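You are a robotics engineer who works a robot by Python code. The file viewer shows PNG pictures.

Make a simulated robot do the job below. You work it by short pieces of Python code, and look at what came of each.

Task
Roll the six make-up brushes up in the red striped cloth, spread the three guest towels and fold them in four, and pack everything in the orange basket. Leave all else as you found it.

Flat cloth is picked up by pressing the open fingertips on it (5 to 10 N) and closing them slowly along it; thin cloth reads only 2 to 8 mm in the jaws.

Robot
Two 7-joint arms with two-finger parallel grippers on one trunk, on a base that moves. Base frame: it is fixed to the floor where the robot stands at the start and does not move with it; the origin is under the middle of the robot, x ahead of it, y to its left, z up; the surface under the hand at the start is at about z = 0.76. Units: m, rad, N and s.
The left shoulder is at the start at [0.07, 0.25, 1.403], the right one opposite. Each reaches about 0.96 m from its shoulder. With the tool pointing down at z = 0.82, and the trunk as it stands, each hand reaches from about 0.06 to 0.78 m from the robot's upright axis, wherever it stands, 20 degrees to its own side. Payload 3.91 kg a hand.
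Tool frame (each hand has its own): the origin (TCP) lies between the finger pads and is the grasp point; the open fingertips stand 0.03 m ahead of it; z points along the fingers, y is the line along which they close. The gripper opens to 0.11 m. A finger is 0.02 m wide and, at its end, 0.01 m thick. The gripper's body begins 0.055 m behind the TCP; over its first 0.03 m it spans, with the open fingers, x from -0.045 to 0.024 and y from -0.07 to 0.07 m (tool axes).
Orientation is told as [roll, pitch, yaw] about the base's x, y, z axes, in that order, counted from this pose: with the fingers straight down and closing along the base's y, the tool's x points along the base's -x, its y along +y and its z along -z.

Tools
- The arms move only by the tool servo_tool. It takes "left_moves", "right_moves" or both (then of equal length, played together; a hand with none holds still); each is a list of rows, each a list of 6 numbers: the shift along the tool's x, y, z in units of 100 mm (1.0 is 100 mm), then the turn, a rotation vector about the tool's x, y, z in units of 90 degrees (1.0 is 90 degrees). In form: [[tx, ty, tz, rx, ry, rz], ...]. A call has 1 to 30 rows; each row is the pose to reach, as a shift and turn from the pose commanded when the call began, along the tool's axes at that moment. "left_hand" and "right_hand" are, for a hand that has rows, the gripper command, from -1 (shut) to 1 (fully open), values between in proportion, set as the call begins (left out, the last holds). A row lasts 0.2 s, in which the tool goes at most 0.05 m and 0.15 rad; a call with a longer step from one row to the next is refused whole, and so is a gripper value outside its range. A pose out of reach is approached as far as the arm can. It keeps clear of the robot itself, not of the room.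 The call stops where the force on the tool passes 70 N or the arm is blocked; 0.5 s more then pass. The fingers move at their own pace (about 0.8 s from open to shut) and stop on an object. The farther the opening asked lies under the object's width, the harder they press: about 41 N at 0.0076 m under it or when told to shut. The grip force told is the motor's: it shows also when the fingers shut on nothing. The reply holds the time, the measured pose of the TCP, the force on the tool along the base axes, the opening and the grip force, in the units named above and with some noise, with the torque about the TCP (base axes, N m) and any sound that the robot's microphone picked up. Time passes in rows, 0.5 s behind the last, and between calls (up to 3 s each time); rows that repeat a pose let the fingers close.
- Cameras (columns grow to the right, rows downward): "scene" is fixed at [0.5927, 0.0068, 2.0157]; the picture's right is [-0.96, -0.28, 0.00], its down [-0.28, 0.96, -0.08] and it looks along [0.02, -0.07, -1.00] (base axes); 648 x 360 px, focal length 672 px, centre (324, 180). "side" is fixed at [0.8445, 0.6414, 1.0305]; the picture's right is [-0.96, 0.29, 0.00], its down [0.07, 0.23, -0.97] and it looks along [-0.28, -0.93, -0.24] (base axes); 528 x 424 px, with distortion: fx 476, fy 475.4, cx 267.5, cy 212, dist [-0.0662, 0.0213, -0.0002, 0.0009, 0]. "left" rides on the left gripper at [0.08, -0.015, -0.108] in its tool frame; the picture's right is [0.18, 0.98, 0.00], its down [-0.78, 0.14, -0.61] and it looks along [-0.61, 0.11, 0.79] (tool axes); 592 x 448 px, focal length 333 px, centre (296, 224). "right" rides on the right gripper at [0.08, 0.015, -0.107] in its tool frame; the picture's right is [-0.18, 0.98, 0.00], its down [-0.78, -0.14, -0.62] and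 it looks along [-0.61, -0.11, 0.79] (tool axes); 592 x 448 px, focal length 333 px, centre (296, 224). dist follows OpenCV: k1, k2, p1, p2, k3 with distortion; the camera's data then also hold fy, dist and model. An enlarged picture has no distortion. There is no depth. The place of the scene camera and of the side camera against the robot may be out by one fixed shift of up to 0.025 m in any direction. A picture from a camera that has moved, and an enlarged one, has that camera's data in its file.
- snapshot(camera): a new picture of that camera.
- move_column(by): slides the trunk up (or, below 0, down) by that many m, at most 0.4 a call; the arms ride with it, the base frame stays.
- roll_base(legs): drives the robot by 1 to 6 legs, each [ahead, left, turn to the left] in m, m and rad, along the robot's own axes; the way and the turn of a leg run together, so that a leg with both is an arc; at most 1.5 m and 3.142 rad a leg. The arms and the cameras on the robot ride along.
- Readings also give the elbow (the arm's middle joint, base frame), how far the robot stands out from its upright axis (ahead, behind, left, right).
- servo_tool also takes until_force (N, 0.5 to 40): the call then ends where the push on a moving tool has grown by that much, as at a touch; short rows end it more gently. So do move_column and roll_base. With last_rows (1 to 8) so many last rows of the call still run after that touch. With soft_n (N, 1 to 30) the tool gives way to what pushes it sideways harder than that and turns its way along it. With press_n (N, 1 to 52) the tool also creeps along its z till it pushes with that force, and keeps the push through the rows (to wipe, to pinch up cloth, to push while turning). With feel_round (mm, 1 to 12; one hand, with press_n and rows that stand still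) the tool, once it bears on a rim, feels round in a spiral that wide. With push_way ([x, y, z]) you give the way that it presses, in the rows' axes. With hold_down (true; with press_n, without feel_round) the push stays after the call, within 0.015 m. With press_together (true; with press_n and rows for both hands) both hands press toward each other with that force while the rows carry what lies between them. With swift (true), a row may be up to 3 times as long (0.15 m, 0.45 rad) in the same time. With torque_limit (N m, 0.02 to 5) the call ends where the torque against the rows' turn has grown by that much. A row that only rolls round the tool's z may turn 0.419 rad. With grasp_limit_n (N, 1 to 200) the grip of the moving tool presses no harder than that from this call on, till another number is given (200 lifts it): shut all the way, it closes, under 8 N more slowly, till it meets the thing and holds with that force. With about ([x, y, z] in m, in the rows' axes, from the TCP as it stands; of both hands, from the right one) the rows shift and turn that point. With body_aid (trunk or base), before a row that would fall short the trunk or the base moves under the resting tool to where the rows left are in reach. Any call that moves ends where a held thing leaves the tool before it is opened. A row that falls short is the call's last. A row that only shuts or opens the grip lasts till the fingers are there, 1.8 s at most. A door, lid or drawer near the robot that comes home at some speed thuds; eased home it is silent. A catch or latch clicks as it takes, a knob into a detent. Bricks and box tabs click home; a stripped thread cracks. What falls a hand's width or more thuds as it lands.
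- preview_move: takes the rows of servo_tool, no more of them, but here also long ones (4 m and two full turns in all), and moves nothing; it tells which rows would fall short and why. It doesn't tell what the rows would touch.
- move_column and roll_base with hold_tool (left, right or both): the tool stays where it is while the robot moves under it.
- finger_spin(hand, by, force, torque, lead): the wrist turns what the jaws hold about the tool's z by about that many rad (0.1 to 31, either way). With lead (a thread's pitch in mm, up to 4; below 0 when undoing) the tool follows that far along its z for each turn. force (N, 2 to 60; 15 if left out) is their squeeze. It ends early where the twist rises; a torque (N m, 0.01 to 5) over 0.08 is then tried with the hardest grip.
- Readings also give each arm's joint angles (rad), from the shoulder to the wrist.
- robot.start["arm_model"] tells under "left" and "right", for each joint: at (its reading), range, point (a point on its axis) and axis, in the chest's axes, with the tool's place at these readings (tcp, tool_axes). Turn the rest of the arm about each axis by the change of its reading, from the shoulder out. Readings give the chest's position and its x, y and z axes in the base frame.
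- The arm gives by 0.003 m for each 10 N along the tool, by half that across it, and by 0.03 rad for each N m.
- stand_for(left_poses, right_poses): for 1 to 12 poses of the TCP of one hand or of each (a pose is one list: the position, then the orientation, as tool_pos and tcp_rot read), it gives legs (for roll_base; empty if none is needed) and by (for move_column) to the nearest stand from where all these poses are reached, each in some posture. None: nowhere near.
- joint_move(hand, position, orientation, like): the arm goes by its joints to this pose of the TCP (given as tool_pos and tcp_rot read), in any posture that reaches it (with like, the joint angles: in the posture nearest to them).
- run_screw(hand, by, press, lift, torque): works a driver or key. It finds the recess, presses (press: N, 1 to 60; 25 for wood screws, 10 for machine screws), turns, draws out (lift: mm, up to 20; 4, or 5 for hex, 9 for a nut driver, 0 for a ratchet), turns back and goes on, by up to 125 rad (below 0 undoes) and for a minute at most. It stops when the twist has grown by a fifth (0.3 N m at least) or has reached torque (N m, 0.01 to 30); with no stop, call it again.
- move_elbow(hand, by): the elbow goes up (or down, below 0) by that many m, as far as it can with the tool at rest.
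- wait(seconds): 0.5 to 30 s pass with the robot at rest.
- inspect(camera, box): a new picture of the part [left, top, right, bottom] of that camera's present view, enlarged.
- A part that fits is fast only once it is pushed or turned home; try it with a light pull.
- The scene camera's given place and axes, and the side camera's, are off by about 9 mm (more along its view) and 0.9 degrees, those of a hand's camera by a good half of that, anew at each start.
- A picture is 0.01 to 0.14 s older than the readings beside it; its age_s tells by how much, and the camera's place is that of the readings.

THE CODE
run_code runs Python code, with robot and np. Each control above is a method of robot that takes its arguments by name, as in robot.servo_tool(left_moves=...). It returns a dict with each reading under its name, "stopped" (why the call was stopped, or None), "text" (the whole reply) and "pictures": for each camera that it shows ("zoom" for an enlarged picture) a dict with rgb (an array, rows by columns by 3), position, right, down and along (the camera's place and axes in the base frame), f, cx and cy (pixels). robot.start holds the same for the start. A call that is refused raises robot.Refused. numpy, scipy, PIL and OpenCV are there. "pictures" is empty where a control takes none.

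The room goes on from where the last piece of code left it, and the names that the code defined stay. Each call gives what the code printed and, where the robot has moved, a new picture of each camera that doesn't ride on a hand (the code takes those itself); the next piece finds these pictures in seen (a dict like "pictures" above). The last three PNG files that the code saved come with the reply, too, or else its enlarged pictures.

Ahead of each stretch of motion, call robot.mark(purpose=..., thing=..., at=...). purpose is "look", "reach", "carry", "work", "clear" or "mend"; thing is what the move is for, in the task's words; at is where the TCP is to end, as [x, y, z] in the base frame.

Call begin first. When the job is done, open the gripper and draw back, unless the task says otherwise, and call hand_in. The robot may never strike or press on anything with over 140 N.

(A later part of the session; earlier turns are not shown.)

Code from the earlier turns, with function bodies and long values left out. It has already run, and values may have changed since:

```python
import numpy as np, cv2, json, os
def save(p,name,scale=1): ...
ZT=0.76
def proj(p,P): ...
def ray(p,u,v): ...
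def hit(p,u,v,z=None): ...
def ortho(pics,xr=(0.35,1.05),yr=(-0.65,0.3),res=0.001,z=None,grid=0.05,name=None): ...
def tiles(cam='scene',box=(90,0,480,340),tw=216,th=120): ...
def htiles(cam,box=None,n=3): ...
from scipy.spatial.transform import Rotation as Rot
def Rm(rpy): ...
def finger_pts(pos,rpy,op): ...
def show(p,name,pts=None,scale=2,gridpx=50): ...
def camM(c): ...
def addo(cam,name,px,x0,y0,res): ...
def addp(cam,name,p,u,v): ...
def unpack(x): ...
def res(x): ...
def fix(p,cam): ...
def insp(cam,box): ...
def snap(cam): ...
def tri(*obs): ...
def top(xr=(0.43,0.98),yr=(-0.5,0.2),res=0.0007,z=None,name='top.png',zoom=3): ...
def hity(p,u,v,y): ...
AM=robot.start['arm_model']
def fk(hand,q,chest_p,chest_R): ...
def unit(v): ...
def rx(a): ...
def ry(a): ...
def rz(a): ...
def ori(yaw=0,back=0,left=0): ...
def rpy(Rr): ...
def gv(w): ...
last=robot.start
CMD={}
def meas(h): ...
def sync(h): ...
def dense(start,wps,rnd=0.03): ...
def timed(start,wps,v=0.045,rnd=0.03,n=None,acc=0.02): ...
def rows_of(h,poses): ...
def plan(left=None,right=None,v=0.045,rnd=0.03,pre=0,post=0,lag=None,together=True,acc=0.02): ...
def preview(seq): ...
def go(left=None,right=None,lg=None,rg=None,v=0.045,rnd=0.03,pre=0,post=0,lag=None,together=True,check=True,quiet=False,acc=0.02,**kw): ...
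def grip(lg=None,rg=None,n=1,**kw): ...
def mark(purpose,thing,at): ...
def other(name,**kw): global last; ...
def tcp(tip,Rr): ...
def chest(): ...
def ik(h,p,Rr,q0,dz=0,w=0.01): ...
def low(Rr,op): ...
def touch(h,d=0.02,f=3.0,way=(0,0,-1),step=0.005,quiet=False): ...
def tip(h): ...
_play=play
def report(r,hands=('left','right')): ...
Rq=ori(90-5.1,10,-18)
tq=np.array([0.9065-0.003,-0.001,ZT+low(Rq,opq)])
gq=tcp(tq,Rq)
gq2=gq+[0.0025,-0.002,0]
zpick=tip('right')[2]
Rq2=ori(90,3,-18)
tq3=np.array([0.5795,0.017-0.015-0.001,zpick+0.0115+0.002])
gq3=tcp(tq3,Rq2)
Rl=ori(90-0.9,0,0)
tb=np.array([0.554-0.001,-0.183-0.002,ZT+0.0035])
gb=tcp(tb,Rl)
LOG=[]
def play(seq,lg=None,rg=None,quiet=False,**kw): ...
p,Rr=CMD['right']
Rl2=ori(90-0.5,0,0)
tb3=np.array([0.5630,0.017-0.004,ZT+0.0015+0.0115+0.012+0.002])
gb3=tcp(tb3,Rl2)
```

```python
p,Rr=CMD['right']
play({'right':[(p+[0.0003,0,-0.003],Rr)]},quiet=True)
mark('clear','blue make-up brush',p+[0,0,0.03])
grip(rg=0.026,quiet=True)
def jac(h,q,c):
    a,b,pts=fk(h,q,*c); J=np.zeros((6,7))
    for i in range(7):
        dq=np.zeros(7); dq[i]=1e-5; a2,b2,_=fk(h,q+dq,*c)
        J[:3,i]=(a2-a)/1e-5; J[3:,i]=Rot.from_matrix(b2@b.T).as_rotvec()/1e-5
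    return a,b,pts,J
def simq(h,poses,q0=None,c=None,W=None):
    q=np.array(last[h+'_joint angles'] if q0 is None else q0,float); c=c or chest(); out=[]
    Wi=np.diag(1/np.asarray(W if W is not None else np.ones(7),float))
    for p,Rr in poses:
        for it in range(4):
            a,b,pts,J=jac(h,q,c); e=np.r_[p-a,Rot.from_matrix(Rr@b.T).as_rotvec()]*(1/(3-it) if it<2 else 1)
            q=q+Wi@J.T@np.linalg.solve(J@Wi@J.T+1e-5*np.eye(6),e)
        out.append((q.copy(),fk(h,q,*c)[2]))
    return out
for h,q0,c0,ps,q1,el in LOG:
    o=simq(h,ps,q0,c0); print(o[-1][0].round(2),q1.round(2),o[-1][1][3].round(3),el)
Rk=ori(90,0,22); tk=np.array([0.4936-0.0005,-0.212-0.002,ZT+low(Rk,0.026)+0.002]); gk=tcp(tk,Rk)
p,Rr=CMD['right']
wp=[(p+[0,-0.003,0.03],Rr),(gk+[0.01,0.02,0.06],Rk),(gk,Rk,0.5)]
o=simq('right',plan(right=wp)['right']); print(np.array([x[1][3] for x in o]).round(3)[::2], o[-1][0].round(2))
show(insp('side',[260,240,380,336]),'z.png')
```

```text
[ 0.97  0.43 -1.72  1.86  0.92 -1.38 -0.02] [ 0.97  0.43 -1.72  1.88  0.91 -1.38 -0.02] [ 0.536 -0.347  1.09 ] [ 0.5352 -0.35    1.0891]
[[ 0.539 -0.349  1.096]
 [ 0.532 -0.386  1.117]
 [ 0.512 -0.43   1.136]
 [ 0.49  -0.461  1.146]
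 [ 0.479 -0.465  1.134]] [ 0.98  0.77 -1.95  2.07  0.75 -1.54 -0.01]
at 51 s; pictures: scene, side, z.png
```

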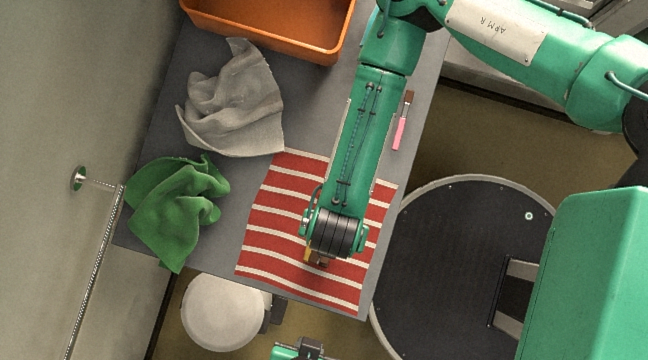

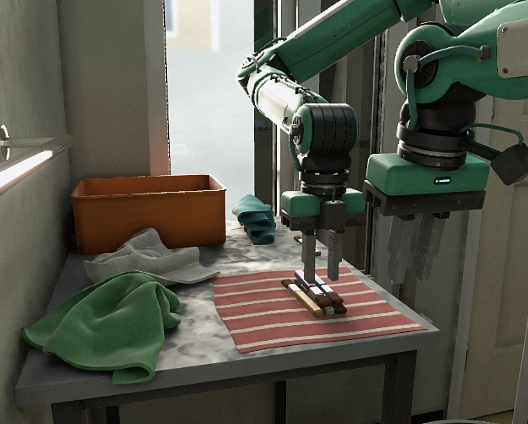

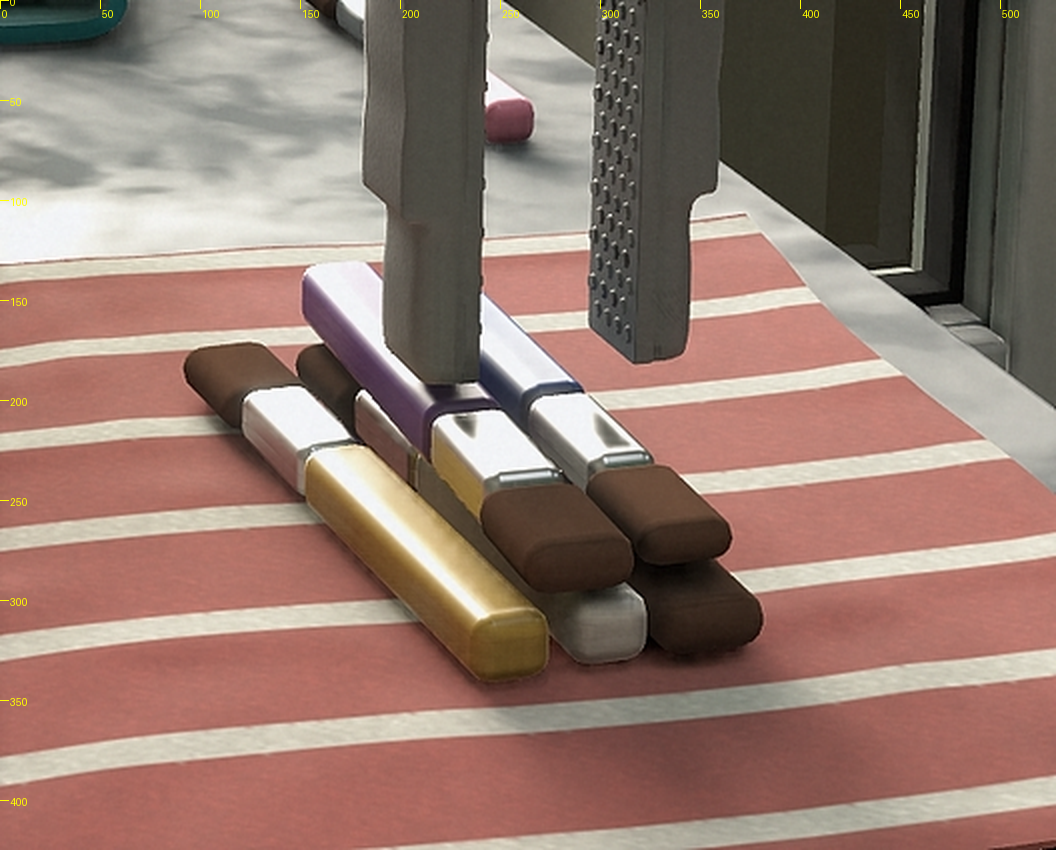

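```python
def elbows(seq):
    out={}
    for h,s in seq.items():
        o=simq(h,s); E=np.array([x[1][3] for x in o]); Q=np.array([x[0] for x in o]); rng=np.array(AM[h]['range'])
        out[h]=dict(ymin=E[:,1].min().round(3),ymax=E[:,1].max().round(3),zmin=E[:,2].min().round(3),end=E[-1].round(2),q=Q[-1].round(2),margin=np.minimum(Q-rng[:,0],rng[:,1]-Q).min(0).round(2))
    return out
def go(left=None,right=None,lg=None,rg=None,v=0.045,rnd=0.03,pre=0,post=0,lag=None,together=True,check=True,quiet=False,acc=0.02,dry=False,**kw):
    seq=plan(left,right,v,rnd,pre,post,lag,together,acc)
    if check:
        tx=preview(seq); el=elbows(seq)
        if dry: print(len(next(iter(seq.values()))),tx,el); return seq
        if 'every row is in reach' not in tx: raise RuntimeError(tx+str(el))
        if 'right' in el and el['right']['ymin']<-0.512: raise RuntimeError('elbow '+str(el))
    return play(seq,lg,rg,quiet,**kw)
mark('reach','pink make-up brush',gk)
go(right=wp)
p,Rr=CMD['right']
grip(rg=0,grasp_limit_n=20)
Rk2=ori(90,0,22); tk3=np.array([0.599,0.017+0.009-0.001,ZT+0.0015+0.0115+0.012+low(Rk,0.026)+0.001]); gk3=tcp(tk3,Rk2)
mark('carry','pink make-up brush',gk3)
pl_,Rl_=CMD['left']
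go(right=[(p+[0.01,0.015,0.06],Rr),(gk3+[0,-0.03,0.035],Rk2),(gk3,Rk2,0.4)])
show(snap('right'),'r.png',scale=1.5)
show(insp('side',[260,240,380,336]),'z.png')
```

```text
err r [-0.3 -0.9 -1.2] [ 0.23 -0.27  0.12]
t 53.6 stopped: None
 r p [0.4928, -0.2037, 0.792] rpy [-0.3, 21.8, 90.0] F [0.6, -0.2, -0.4] op 0.0263 g 0 elb [0.48, -0.47, 1.13] q [0.98, 0.77, -1.96, 2.07, 0.74, -1.54, 0.0]
  err r [-0.3  0.4  0.5] [ 0.23 -0.16  0.19]
t 54.6 stopped: None
 r p [0.4925, -0.2033, 0.7925] rpy [-0.2, 21.8, 90.1] F [0.8, 0.2, 1.6] op 0.0112 g 18 elb [0.48, -0.47, 1.13] q [0.98, 0.77, -1.96, 2.07, 0.74, -1.54, 0.0]
 extra {'left_mean force': [-0.27, -0.27, 0.12], 'right_mean force': [0.65, -0.09, 0.29]}
  err r [-0.3  0.9  0.7] [-0.   -0.27  0.  ]
t 57.2 stopped: None
 r p [0.5987, 0.0371, 0.8179] rpy [-0.3, 22.0, 89.9] F [0.5, -0.3, -0.4] op 0.0112 g 17 elb [0.57, -0.25, 1.1] q [1.04, 0.17, -1.78, 1.6, 1.0, -1.7, -0.02]
at 57 s; pictures: scene, side, r.png, z.png
```

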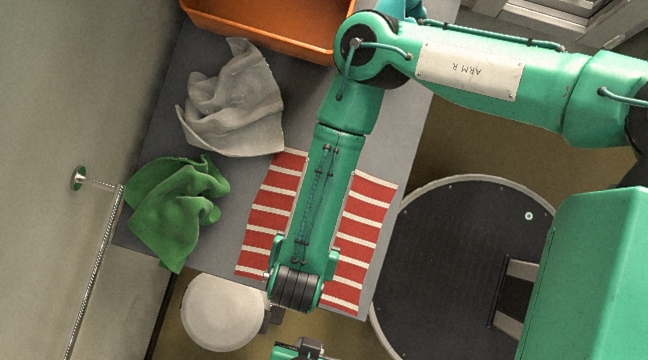

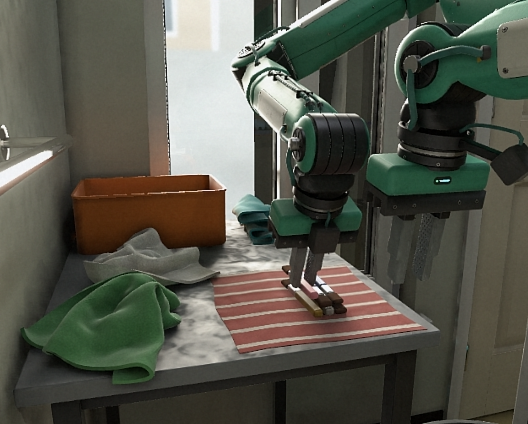

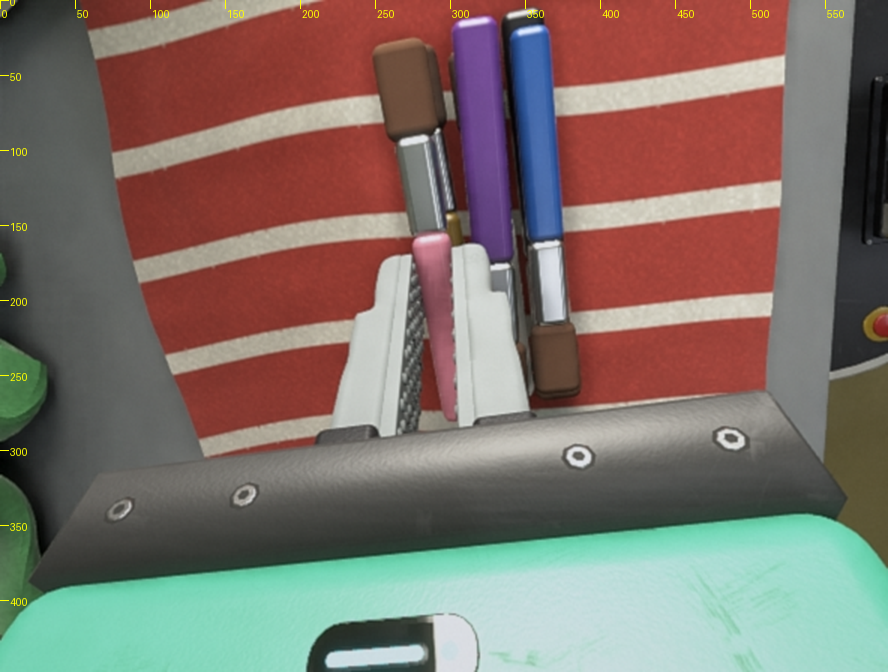

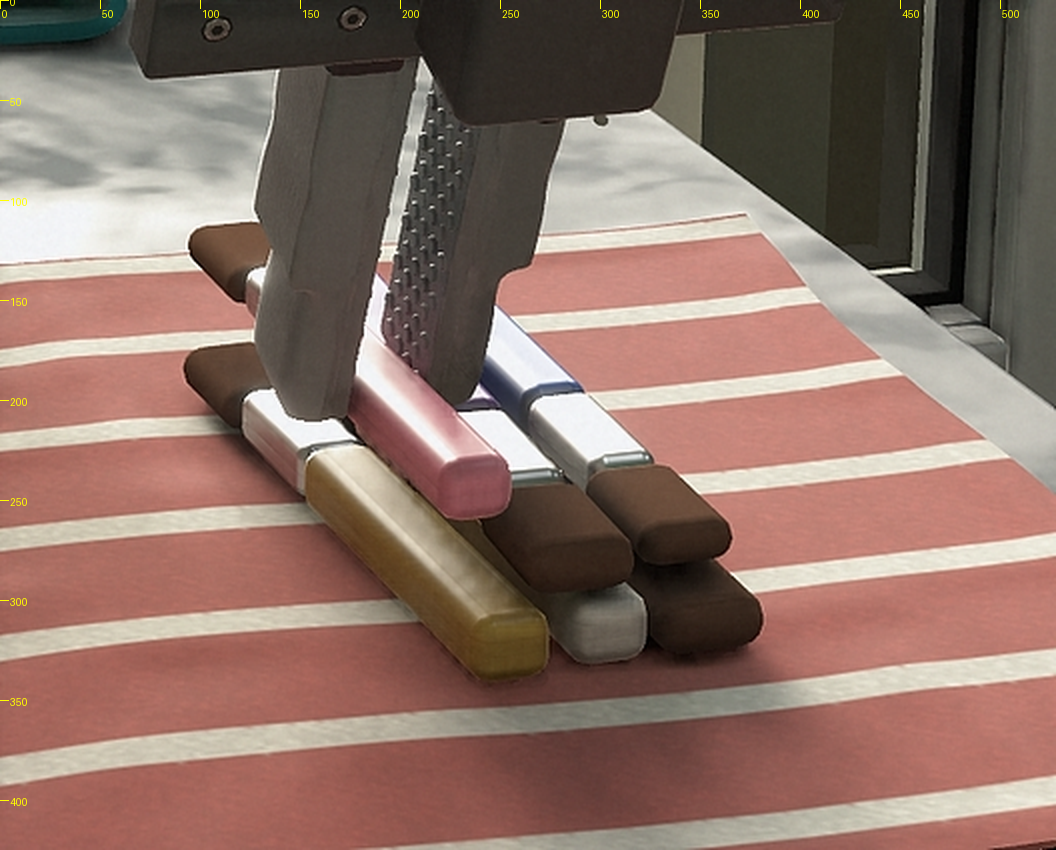

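```python
p,Rr=CMD['right']
play({'right':[(p+[-0.0008,0,-0.0015],Rr)]},quiet=True)
mark('clear','pink make-up brush',p+[0,0,0.03])
grip(rg=0.024,quiet=True)
RL=ori(-90,0,0); RR=ori(90,0,0)
aL=np.array([0.483+0.017+0.002,0.100+0.004,ZT+0.0015+0.03]); aR=np.array([0.474+0.017,-0.064-0.001,ZT+0.0015+0.03])
mark('reach','near edge of the red striped cloth',aR)
p,Rr=CMD['right']
go(right=[(p+[0,0.005,0.035],Rr),(aR+[0.01,0.01,0.06],RR),(aR+[0,0,0.02],RR)],left=[(aL+[0,0.02,0.06],RL),(aL+[0,0,0.02],RL)],lg=0.024,lag={'left':4})
a=snap('left'); b=snap('right')
i1=ortho([a],xr=(0.44,0.64),yr=(-0.03,0.17),res=0.0003,z=0.7615,grid=0.02,name='l.png')
i2=ortho([b],xr=(0.44,0.64),yr=(-0.13,0.07),res=0.0003,z=0.7615,grid=0.02,name='r.png')
show(insp('side',[230,200,440,368]),'z.png')
```

```text
err l [ 0.6 -0.3 -0.6] [-0.29 -0.29  0.33]
  err r [ 0.2 -1.6 -1.1] [ 0.   -0.11  0.01]
t 61.4 stopped: None
 l p [0.5026, 0.1037, 0.8109] rpy [0.3, -0.3, -89.7] F [-0.2, 0.0, 0.1] op 0.0241 g 0 elb [0.47, 0.47, 1.03] q [0.72, 0.5, -1.56, 2.01, 0.72, -1.53, -0.04]
 r p [0.4912, -0.0666, 0.8104] rpy [-0.1, 0.0, 90.0] F [0.2, 0.2, 0.2] op 0.0241 g 0 elb [0.49, -0.42, 1.09] q [0.9, 0.65, -1.79, 2.1, 0.77, -1.36, 0.04]
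at 61 s; pictures: scene, side, l.png, r.png, z.png
```

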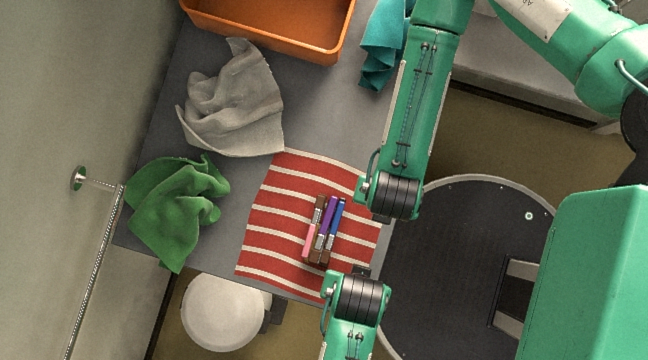

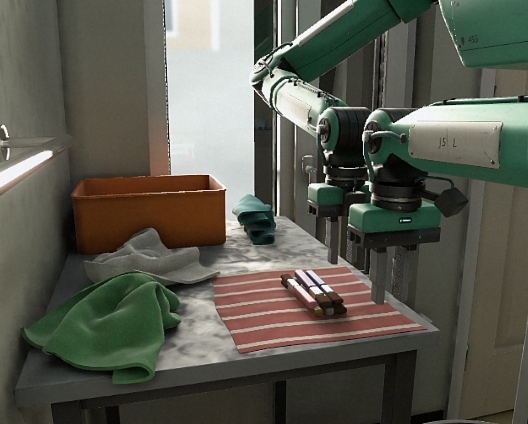

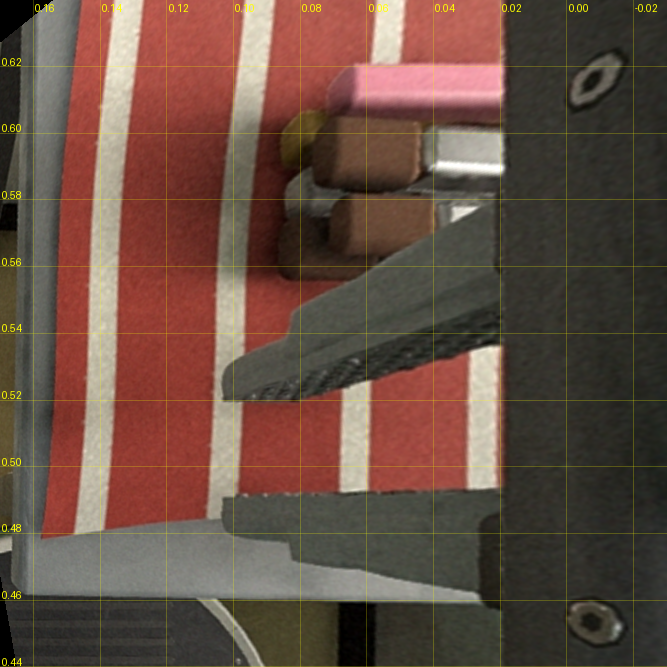

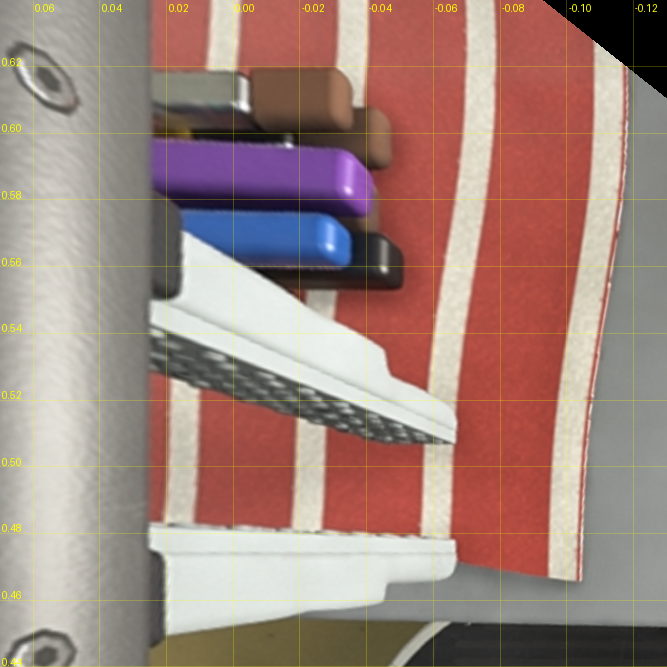

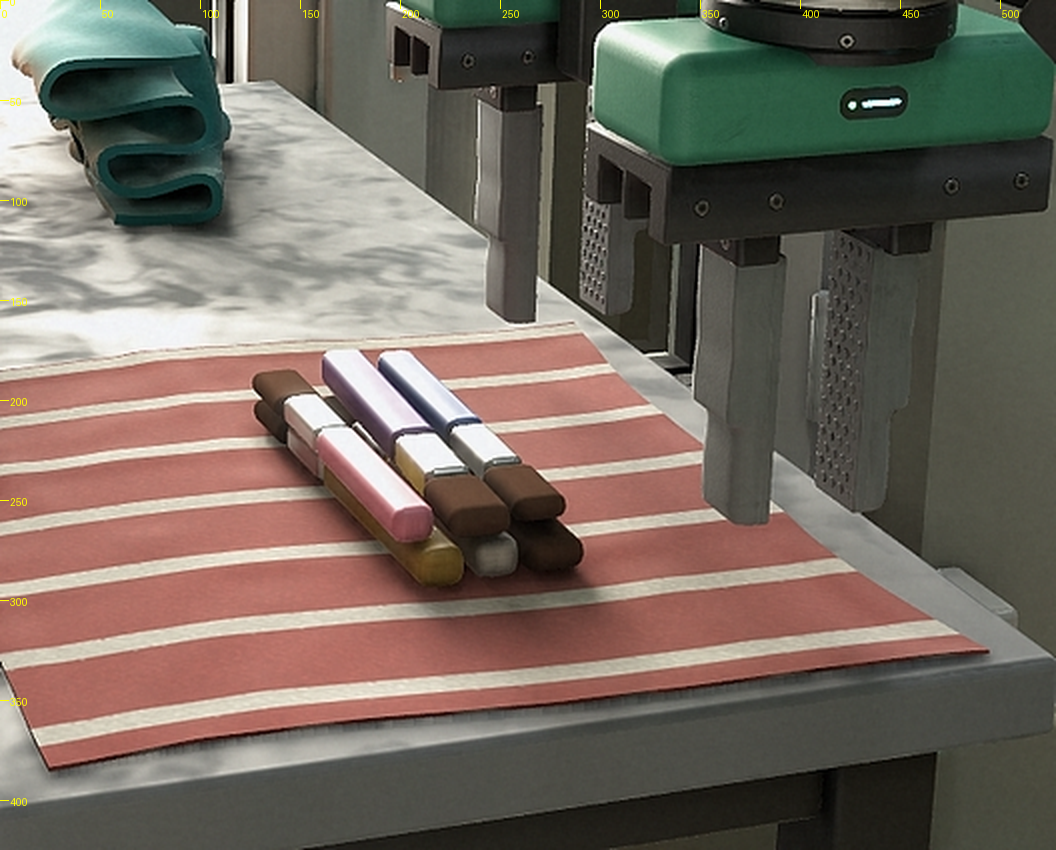

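```python
pL=CMD['left'][0].copy(); pR=CMD['right'][0].copy()
pL[2]=ZT+0.0035+0.03; pR[2]=ZT+0.002+0.03; pR[0]-=0.001
go(left=[(pL,RL,0.4)],right=[(pR,RR,0.4)])
mark('work','near edge of the red striped cloth',pR+[0.01,0,0])
r=play({'left':[CMD['left']]*4,'right':[CMD['right']]*4},press_n=7)
print(r['text'][-600:])
seq={h:[(CMD[h][0]+[0.010*(i+1)/5,0,0],CMD[h][1]) for i in range(5)]+[(CMD[h][0]+[0.010,0,0],CMD[h][1])] for h in('left','right')}
r=play(seq,lg=0,rg=0,press_n=7,grasp_limit_n=40)
show(snap('left'),'l.png',scale=1.5); show(snap('right'),'r.png',scale=1.5)
show(insp('side',[290,240,440,360]),'z.png')
```

```text
err l [0.1 0.2 0.8] [-0.29 -0.4   0.33]
  err r [ 0.1  0.8 -0.7] [ 0.   -0.11  0.01]
t 62.3 stopped: None
 l p [0.5027, 0.1039, 0.7943] rpy [0.4, -0.3, -89.7] F [-0.3, 0.0, 0.4] op 0.0241 g 0 elb [0.46, 0.47, 1.03] q [0.7, 0.5, -1.57, 1.98, 0.7, -1.5, -0.05]
 r p [0.4903, -0.0658, 0.7913] rpy [-0.1, 0.0, 90.0] F [-0.1, 0.0, 0.4] op 0.0241 g 0 elb [0.49, -0.42, 1.09] q [0.88, 0.63, -1.8, 2.06, 0.74, -1.33, 0.03]
  err l [-0.1 -0.1 -3.4] [-0.29 -0.29  0.22]
  err r [ 0.  -0.3 -0.7] [ 0.11 -0.11  0.01]
t 63.2 stopped: None
 l p [0.5026, 0.1038, 0.7909] rpy [0.3, -0.3, -89.8] F [0.8, -0.3, 7.4] op 0.0238 g 0 elb [0.46, 0.47, 1.02] q [0.7, 0.49, -1.57, 1.97, 0.69, -1.49, -0.06]
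 r p [0.4903, -0.0661, 0.7906] rpy [-0.1, -0.1, 90.0] F [0.2, 0.2, 7.9] op 0.0241 g 0 elb [0.49, -0.42, 1.09] q [0.88, 0.64, -1.8, 2.06, 0.74, -1.32, 0.03]
 extra {'left_mean force': [0.42, -0.25, 3.67], 'right_mean force': [0.17, 0.21, 5.09]}
n force: [0.17, 0.21, 5.09]
right_torque: [-0.03, 0.05, 0.01]
right_opening: 0.0241
right_finger_force: 0.0
right_joint angles: [0.876, 0.635, -1.805, 2.058, 0.745, -1.325, 0.03]
right_elbow: [0.4851, -0.4219, 1.0861]
left joints allow a turn about the tool's z of: [3.665, -4.189]
right joints allow a turn about the tool's z of: [4.363, -3.491]
trunk travel left (down, up): [-0.738, 0.202]
robot x, y, heading: [0.1597, 0.0501, -0.001]
stands out: [0.4, 0.29, 0.48, 0.55]
chest position: [0.1643, 0.0496, 1.3025]
chest axes: [[1.0, -0.0002, -0.0024], [0.0002, 1.0, 0.0002], [0.0024, -0.0002, 1.0]]
  err l [-0.7 -0.3  0. ] [-0.    0.06 -0.11]
  err r [-0.4  0.5  0.1] [0.29 0.11 0.12]
t 64.7 stopped: None
 l p [0.5119, 0.1035, 0.7909] rpy [0.2, -0.3, -89.9] F [-2.3, -0.4, 7.1] op 0.0017 g 41 elb [0.47, 0.47, 1.03] q [0.71, 0.49, -1.56, 1.95, 0.71, -1.48, -0.08]
 r p [0.4999, -0.0656, 0.7907] rpy [0.0, -0.4, 90.1] F [-1.7, 0.4, 6.3] op 0.0017 g 41 elb [0.49, -0.42, 1.09] q [0.89, 0.63, -1.79, 2.04, 0.77, -1.31, 0.0]
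at 65 s; pictures: scene, side, l.png, r.png, z.png
```

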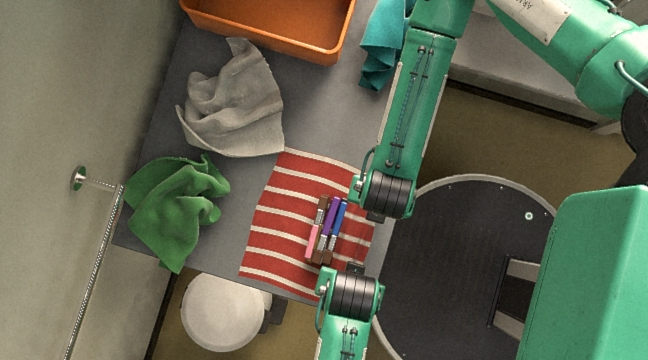

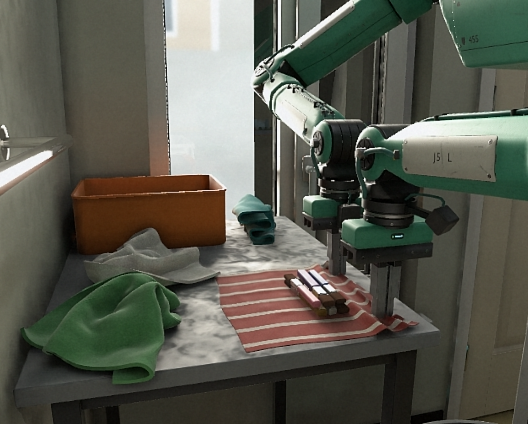

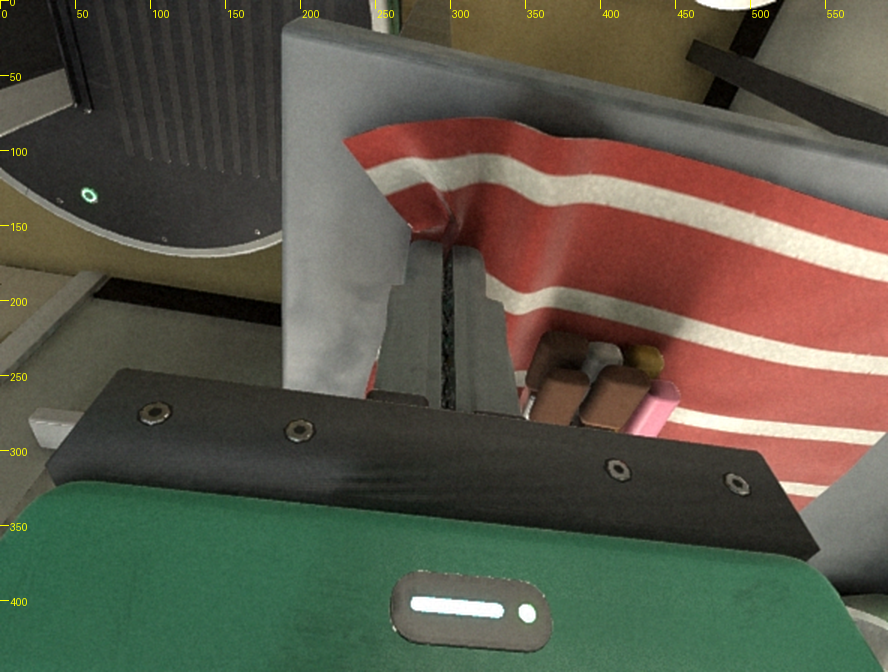

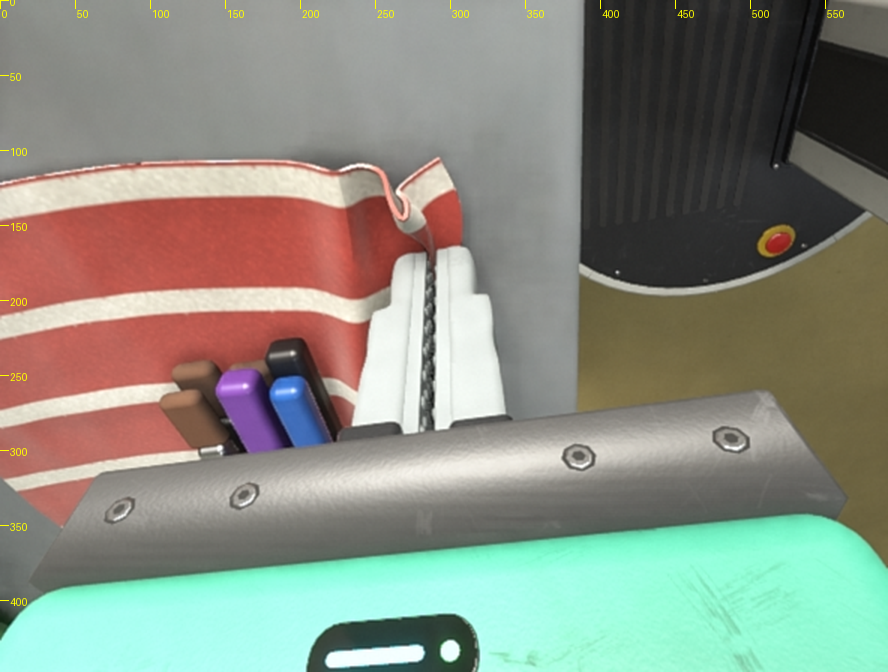

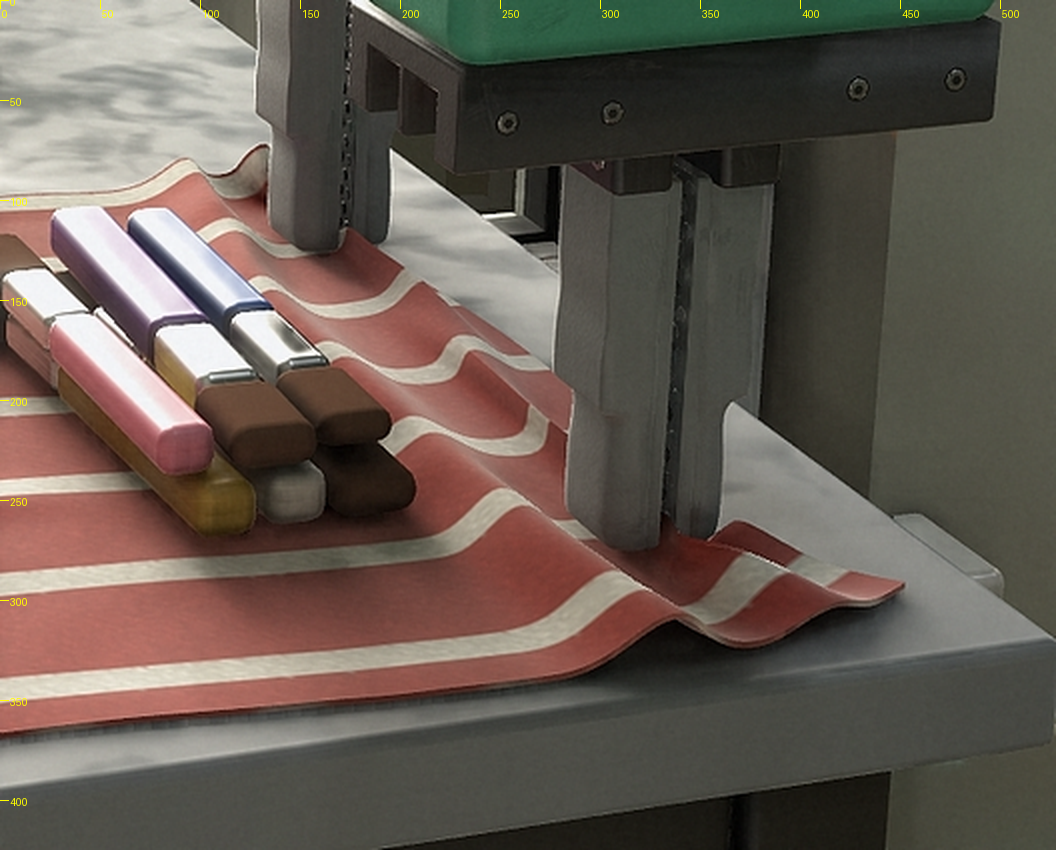

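```python
_=top((0.46,0.73),(-0.13,0.16),0.0004,0.77,name='top0.png')
OFF={'left':np.array([0.002,0.004,0.0005]),'right':np.array([-0.001,-0.001,0.0])}   # told minus true
def wpt(h,x,y,z,Rr,cap=1.0): return (tcp(np.array([x,y,z])+OFF[h],Rr),Rr,cap)
def oL(back=0,left=0,yaw=-90): return ori(yaw,back,left)
def oR(back=0,left=0,yaw=90): return ori(yaw,back,left)
yl,yr_=0.0995,-0.0646
wl=[wpt('left',0.514,yl,0.782,oL(-8)),wpt('left',0.530,yl,0.799,oL(-20))]
wr=[wpt('right',0.507,yr_,0.786,oR(-8)),wpt('right',0.528,yr_,0.805,oR(-20))]
full=go(left=wl+[wpt('left',0.570,yl,0.795,oL(-55))],right=wr+[wpt('right',0.578,yr_,0.795,oR(-55))],dry=True)
mark('work','red striped cloth',wr[-1][0])
go(left=wl,right=wr,v=0.02,rnd=0.015)
show(snap('left'),'l.png',scale=1.5); show(snap('right'),'r.png',scale=1.5)
show(insp('side',[260,220,430,356]),'z.png')
```

```text
9 every row is in reach {'left': {'ymin': np.float64(0.37), 'ymax': np.float64(0.469), 'zmin': np.float64(1.031), 'end': array([0.52, 0.37, 1.04]), 'q': array([ 0.82,  0.22, -1.35,  1.11,  1.65, -1.9 , -0.65]), 'margin': array([1.87, 0.62, 1.02, 0.59, 1.22, 0.11, 2.35])}, 'right': {'ymin': np.float64(-0.421), 'ymax': np.float64(-0.32), 'zmin': np.float64(1.086), 'end': array([ 0.54, -0.32,  1.09]), 'q': array([ 0.97,  0.35, -1.62,  1.17,  1.85, -1.77, -0.74]), 'margin': array([1.97, 0.76, 0.79, 0.49, 1.01, 0.23, 2.26])}}
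  err l [ 0.7  0.2 -2.9] [ 0.11 -0.12  0.1 ]
  err r [ 0.3 -0.4 -2.1] [-0.29 -0.29 -0.1 ]
t 67.1 stopped: None
 l p [0.543, 0.1037, 0.8248] rpy [-19.9, 0.1, -89.9] F [-0.2, -1.3, -0.1] op 0.0017 g 41 elb [0.49, 0.46, 1.04] q [0.78, 0.45, -1.43, 1.78, 1.17, -1.6, -0.27]
 r p [0.5376, -0.066, 0.8311] rpy [19.7, 0.3, 89.9] F [-0.5, 1.2, 0.8] op 0.0017 g 41 elb [0.51, -0.41, 1.11] q [0.98, 0.61, -1.68, 1.88, 1.3, -1.41, -0.26]
at 67 s; pictures: scene, side, l.png, r.png, z.png
```

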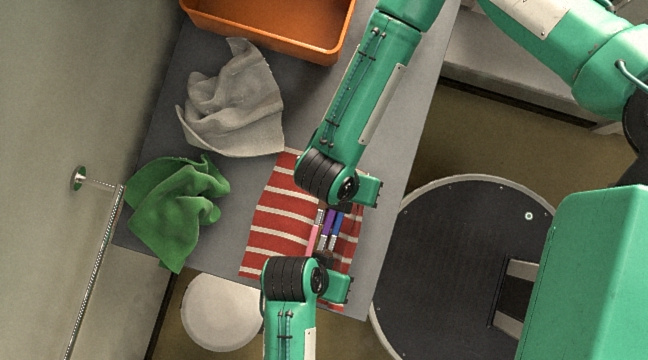

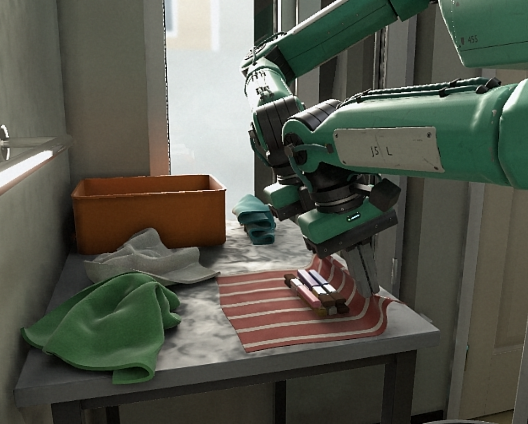

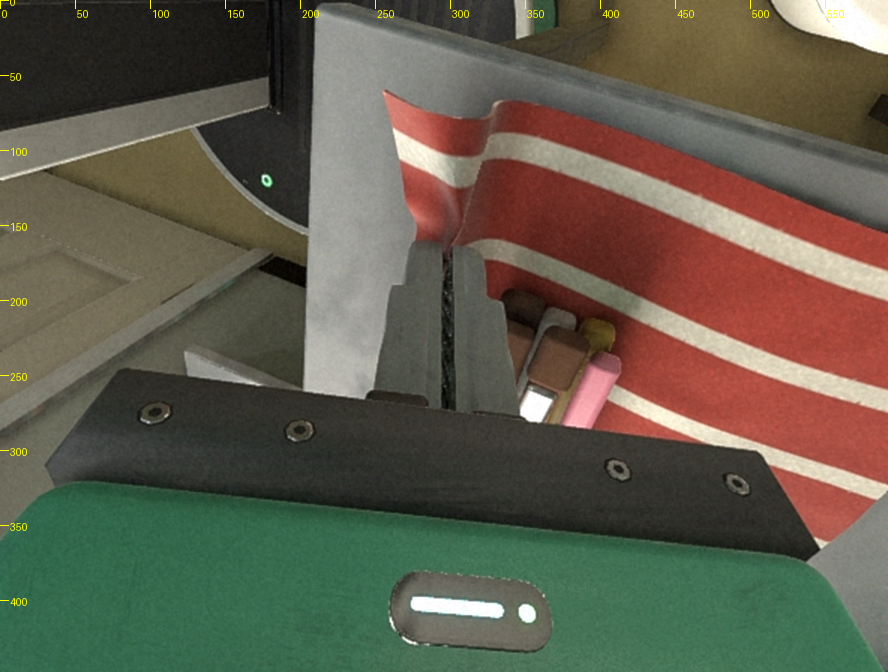

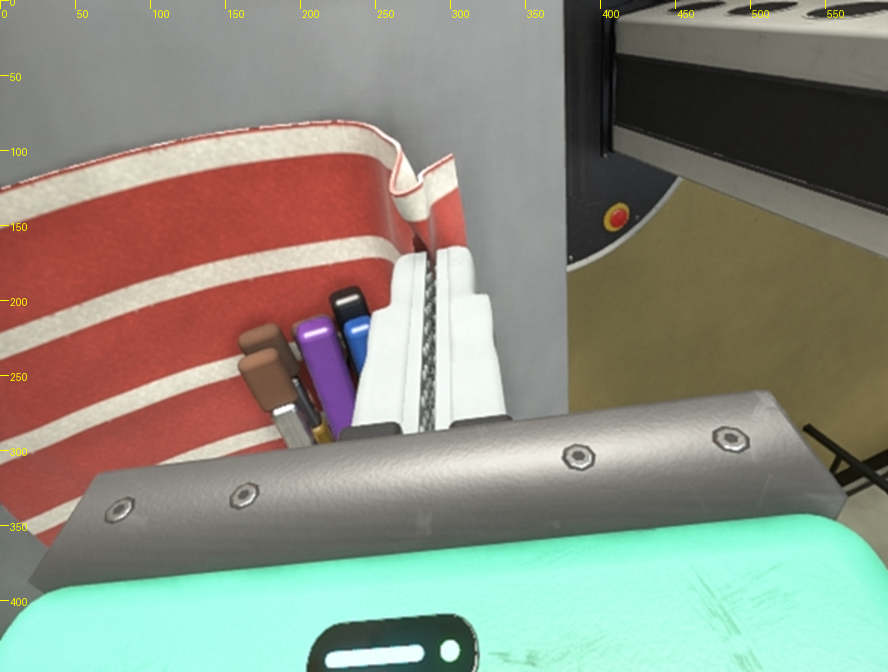

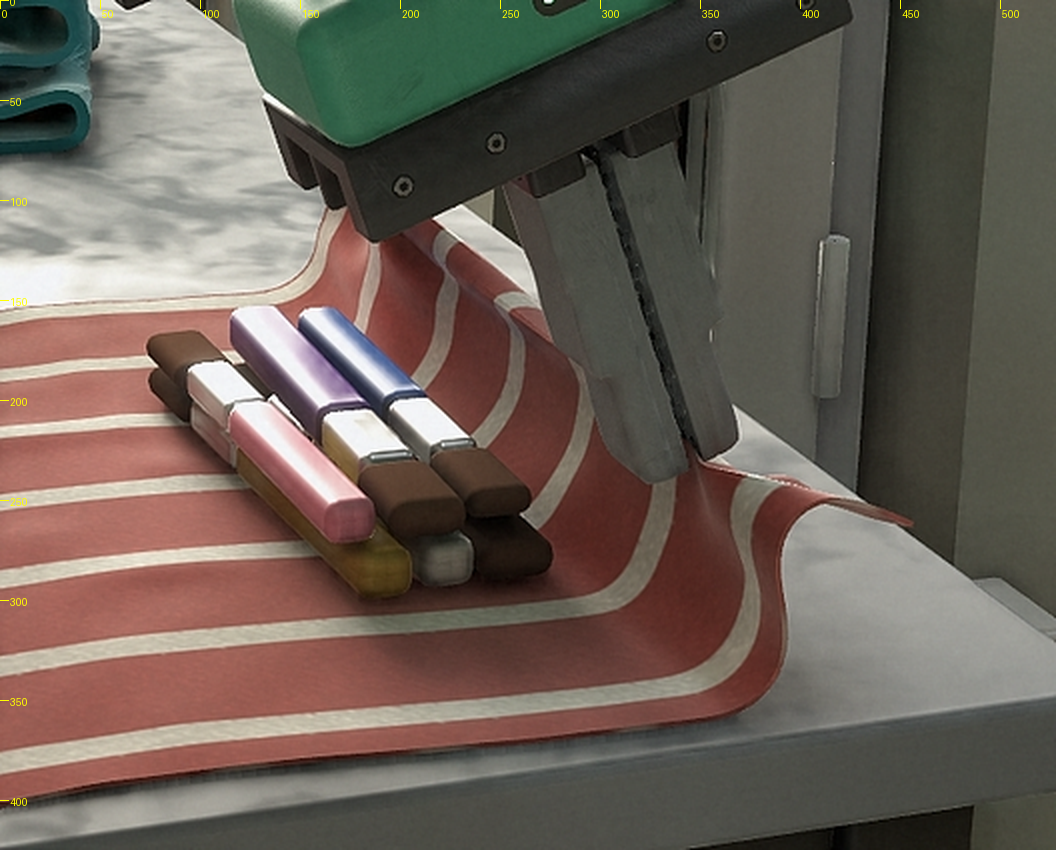

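```python
wl=[wpt('left',0.550,yl,0.801,oL(-38,4)),wpt('left',0.570,yl,0.793,oL(-56,8))]
wr=[wpt('right',0.553,yr_,0.806,oR(-38,-4)),wpt('right',0.578,yr_,0.794,oR(-56,-8))]
mark('work','red striped cloth',wr[-1][0])
go(left=wl,right=wr,v=0.025,rnd=0.015)
show(snap('left'),'l.png',scale=1.5); show(snap('right'),'r.png',scale=1.5)
show(insp('side',[260,220,430,356]),'z.png')
```

```text
err l [-0.4  0.2 -0.3] [ 0.04 -0.14  0.01]
  err r [ 0.  -0.2  0.1] [-0.21 -0.42 -0.16]
t 69.6 stopped: None
 l p [0.5965, 0.106, 0.8098] rpy [-55.9, -8.0, -90.0] F [0.2, -0.8, 0.4] op 0.0017 g 41 elb [0.52, 0.39, 1.04] q [0.84, 0.27, -1.39, 1.14, 1.74, -1.83, -0.76]
 r p [0.6019, -0.0681, 0.8107] rpy [55.6, -7.8, 89.9] F [-0.7, 0.2, 2.6] op 0.0017 g 41 elb [0.54, -0.33, 1.08] q [0.94, 0.39, -1.57, 1.19, 1.88, -1.74, -0.84]
at 70 s; pictures: scene, side, l.png, r.png, z.png
```

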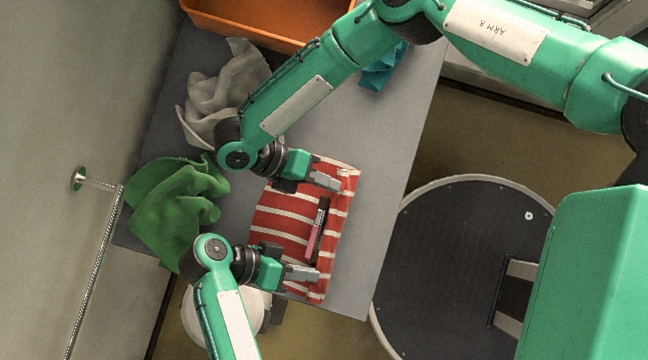

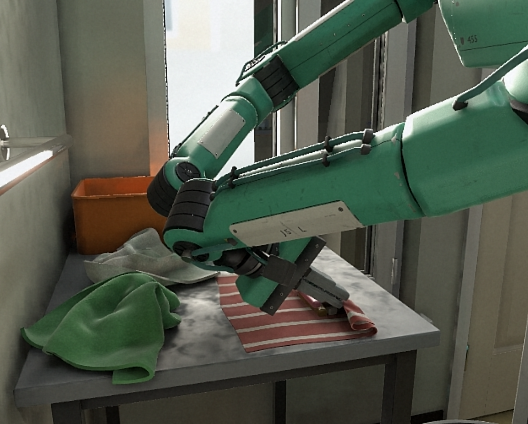

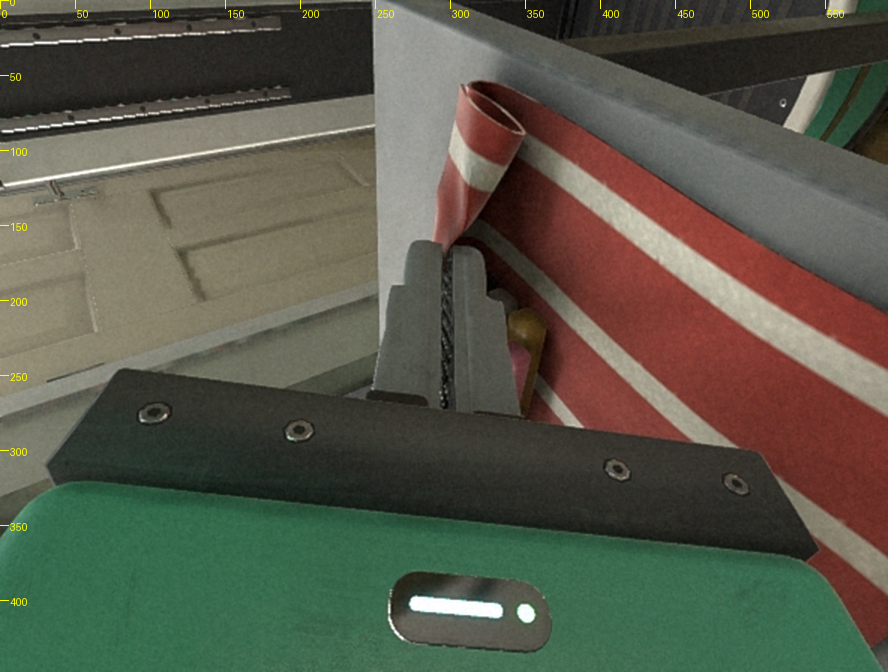

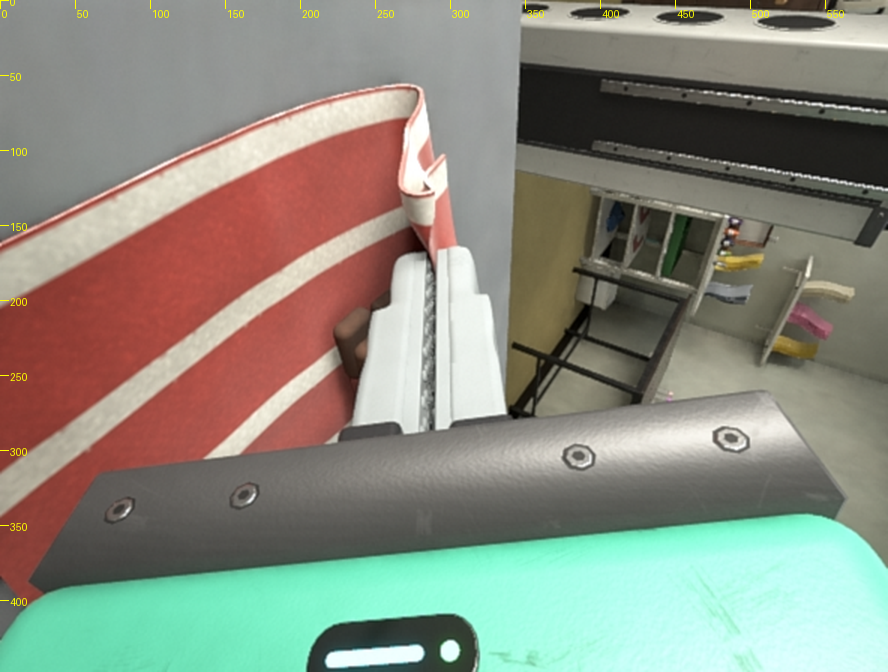

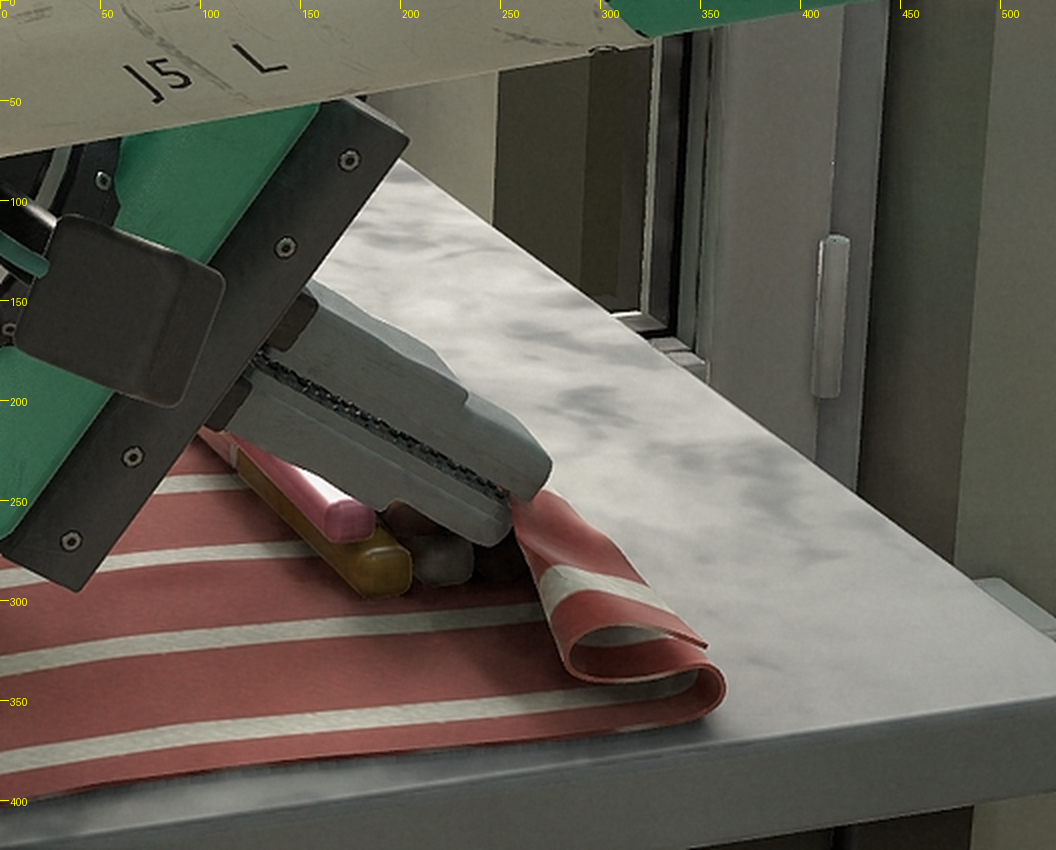

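```python
_=top((0.50,0.73),(-0.13,0.16),0.00025,0.78,zoom=6)
show(insp('left',[230,30,400,190]),'l.png',scale=1.5); show(insp('right',[200,30,370,190]),'r.png',scale=1.5)
```

```text
at 70 s; pictures: top.png, l.png, r.png
```

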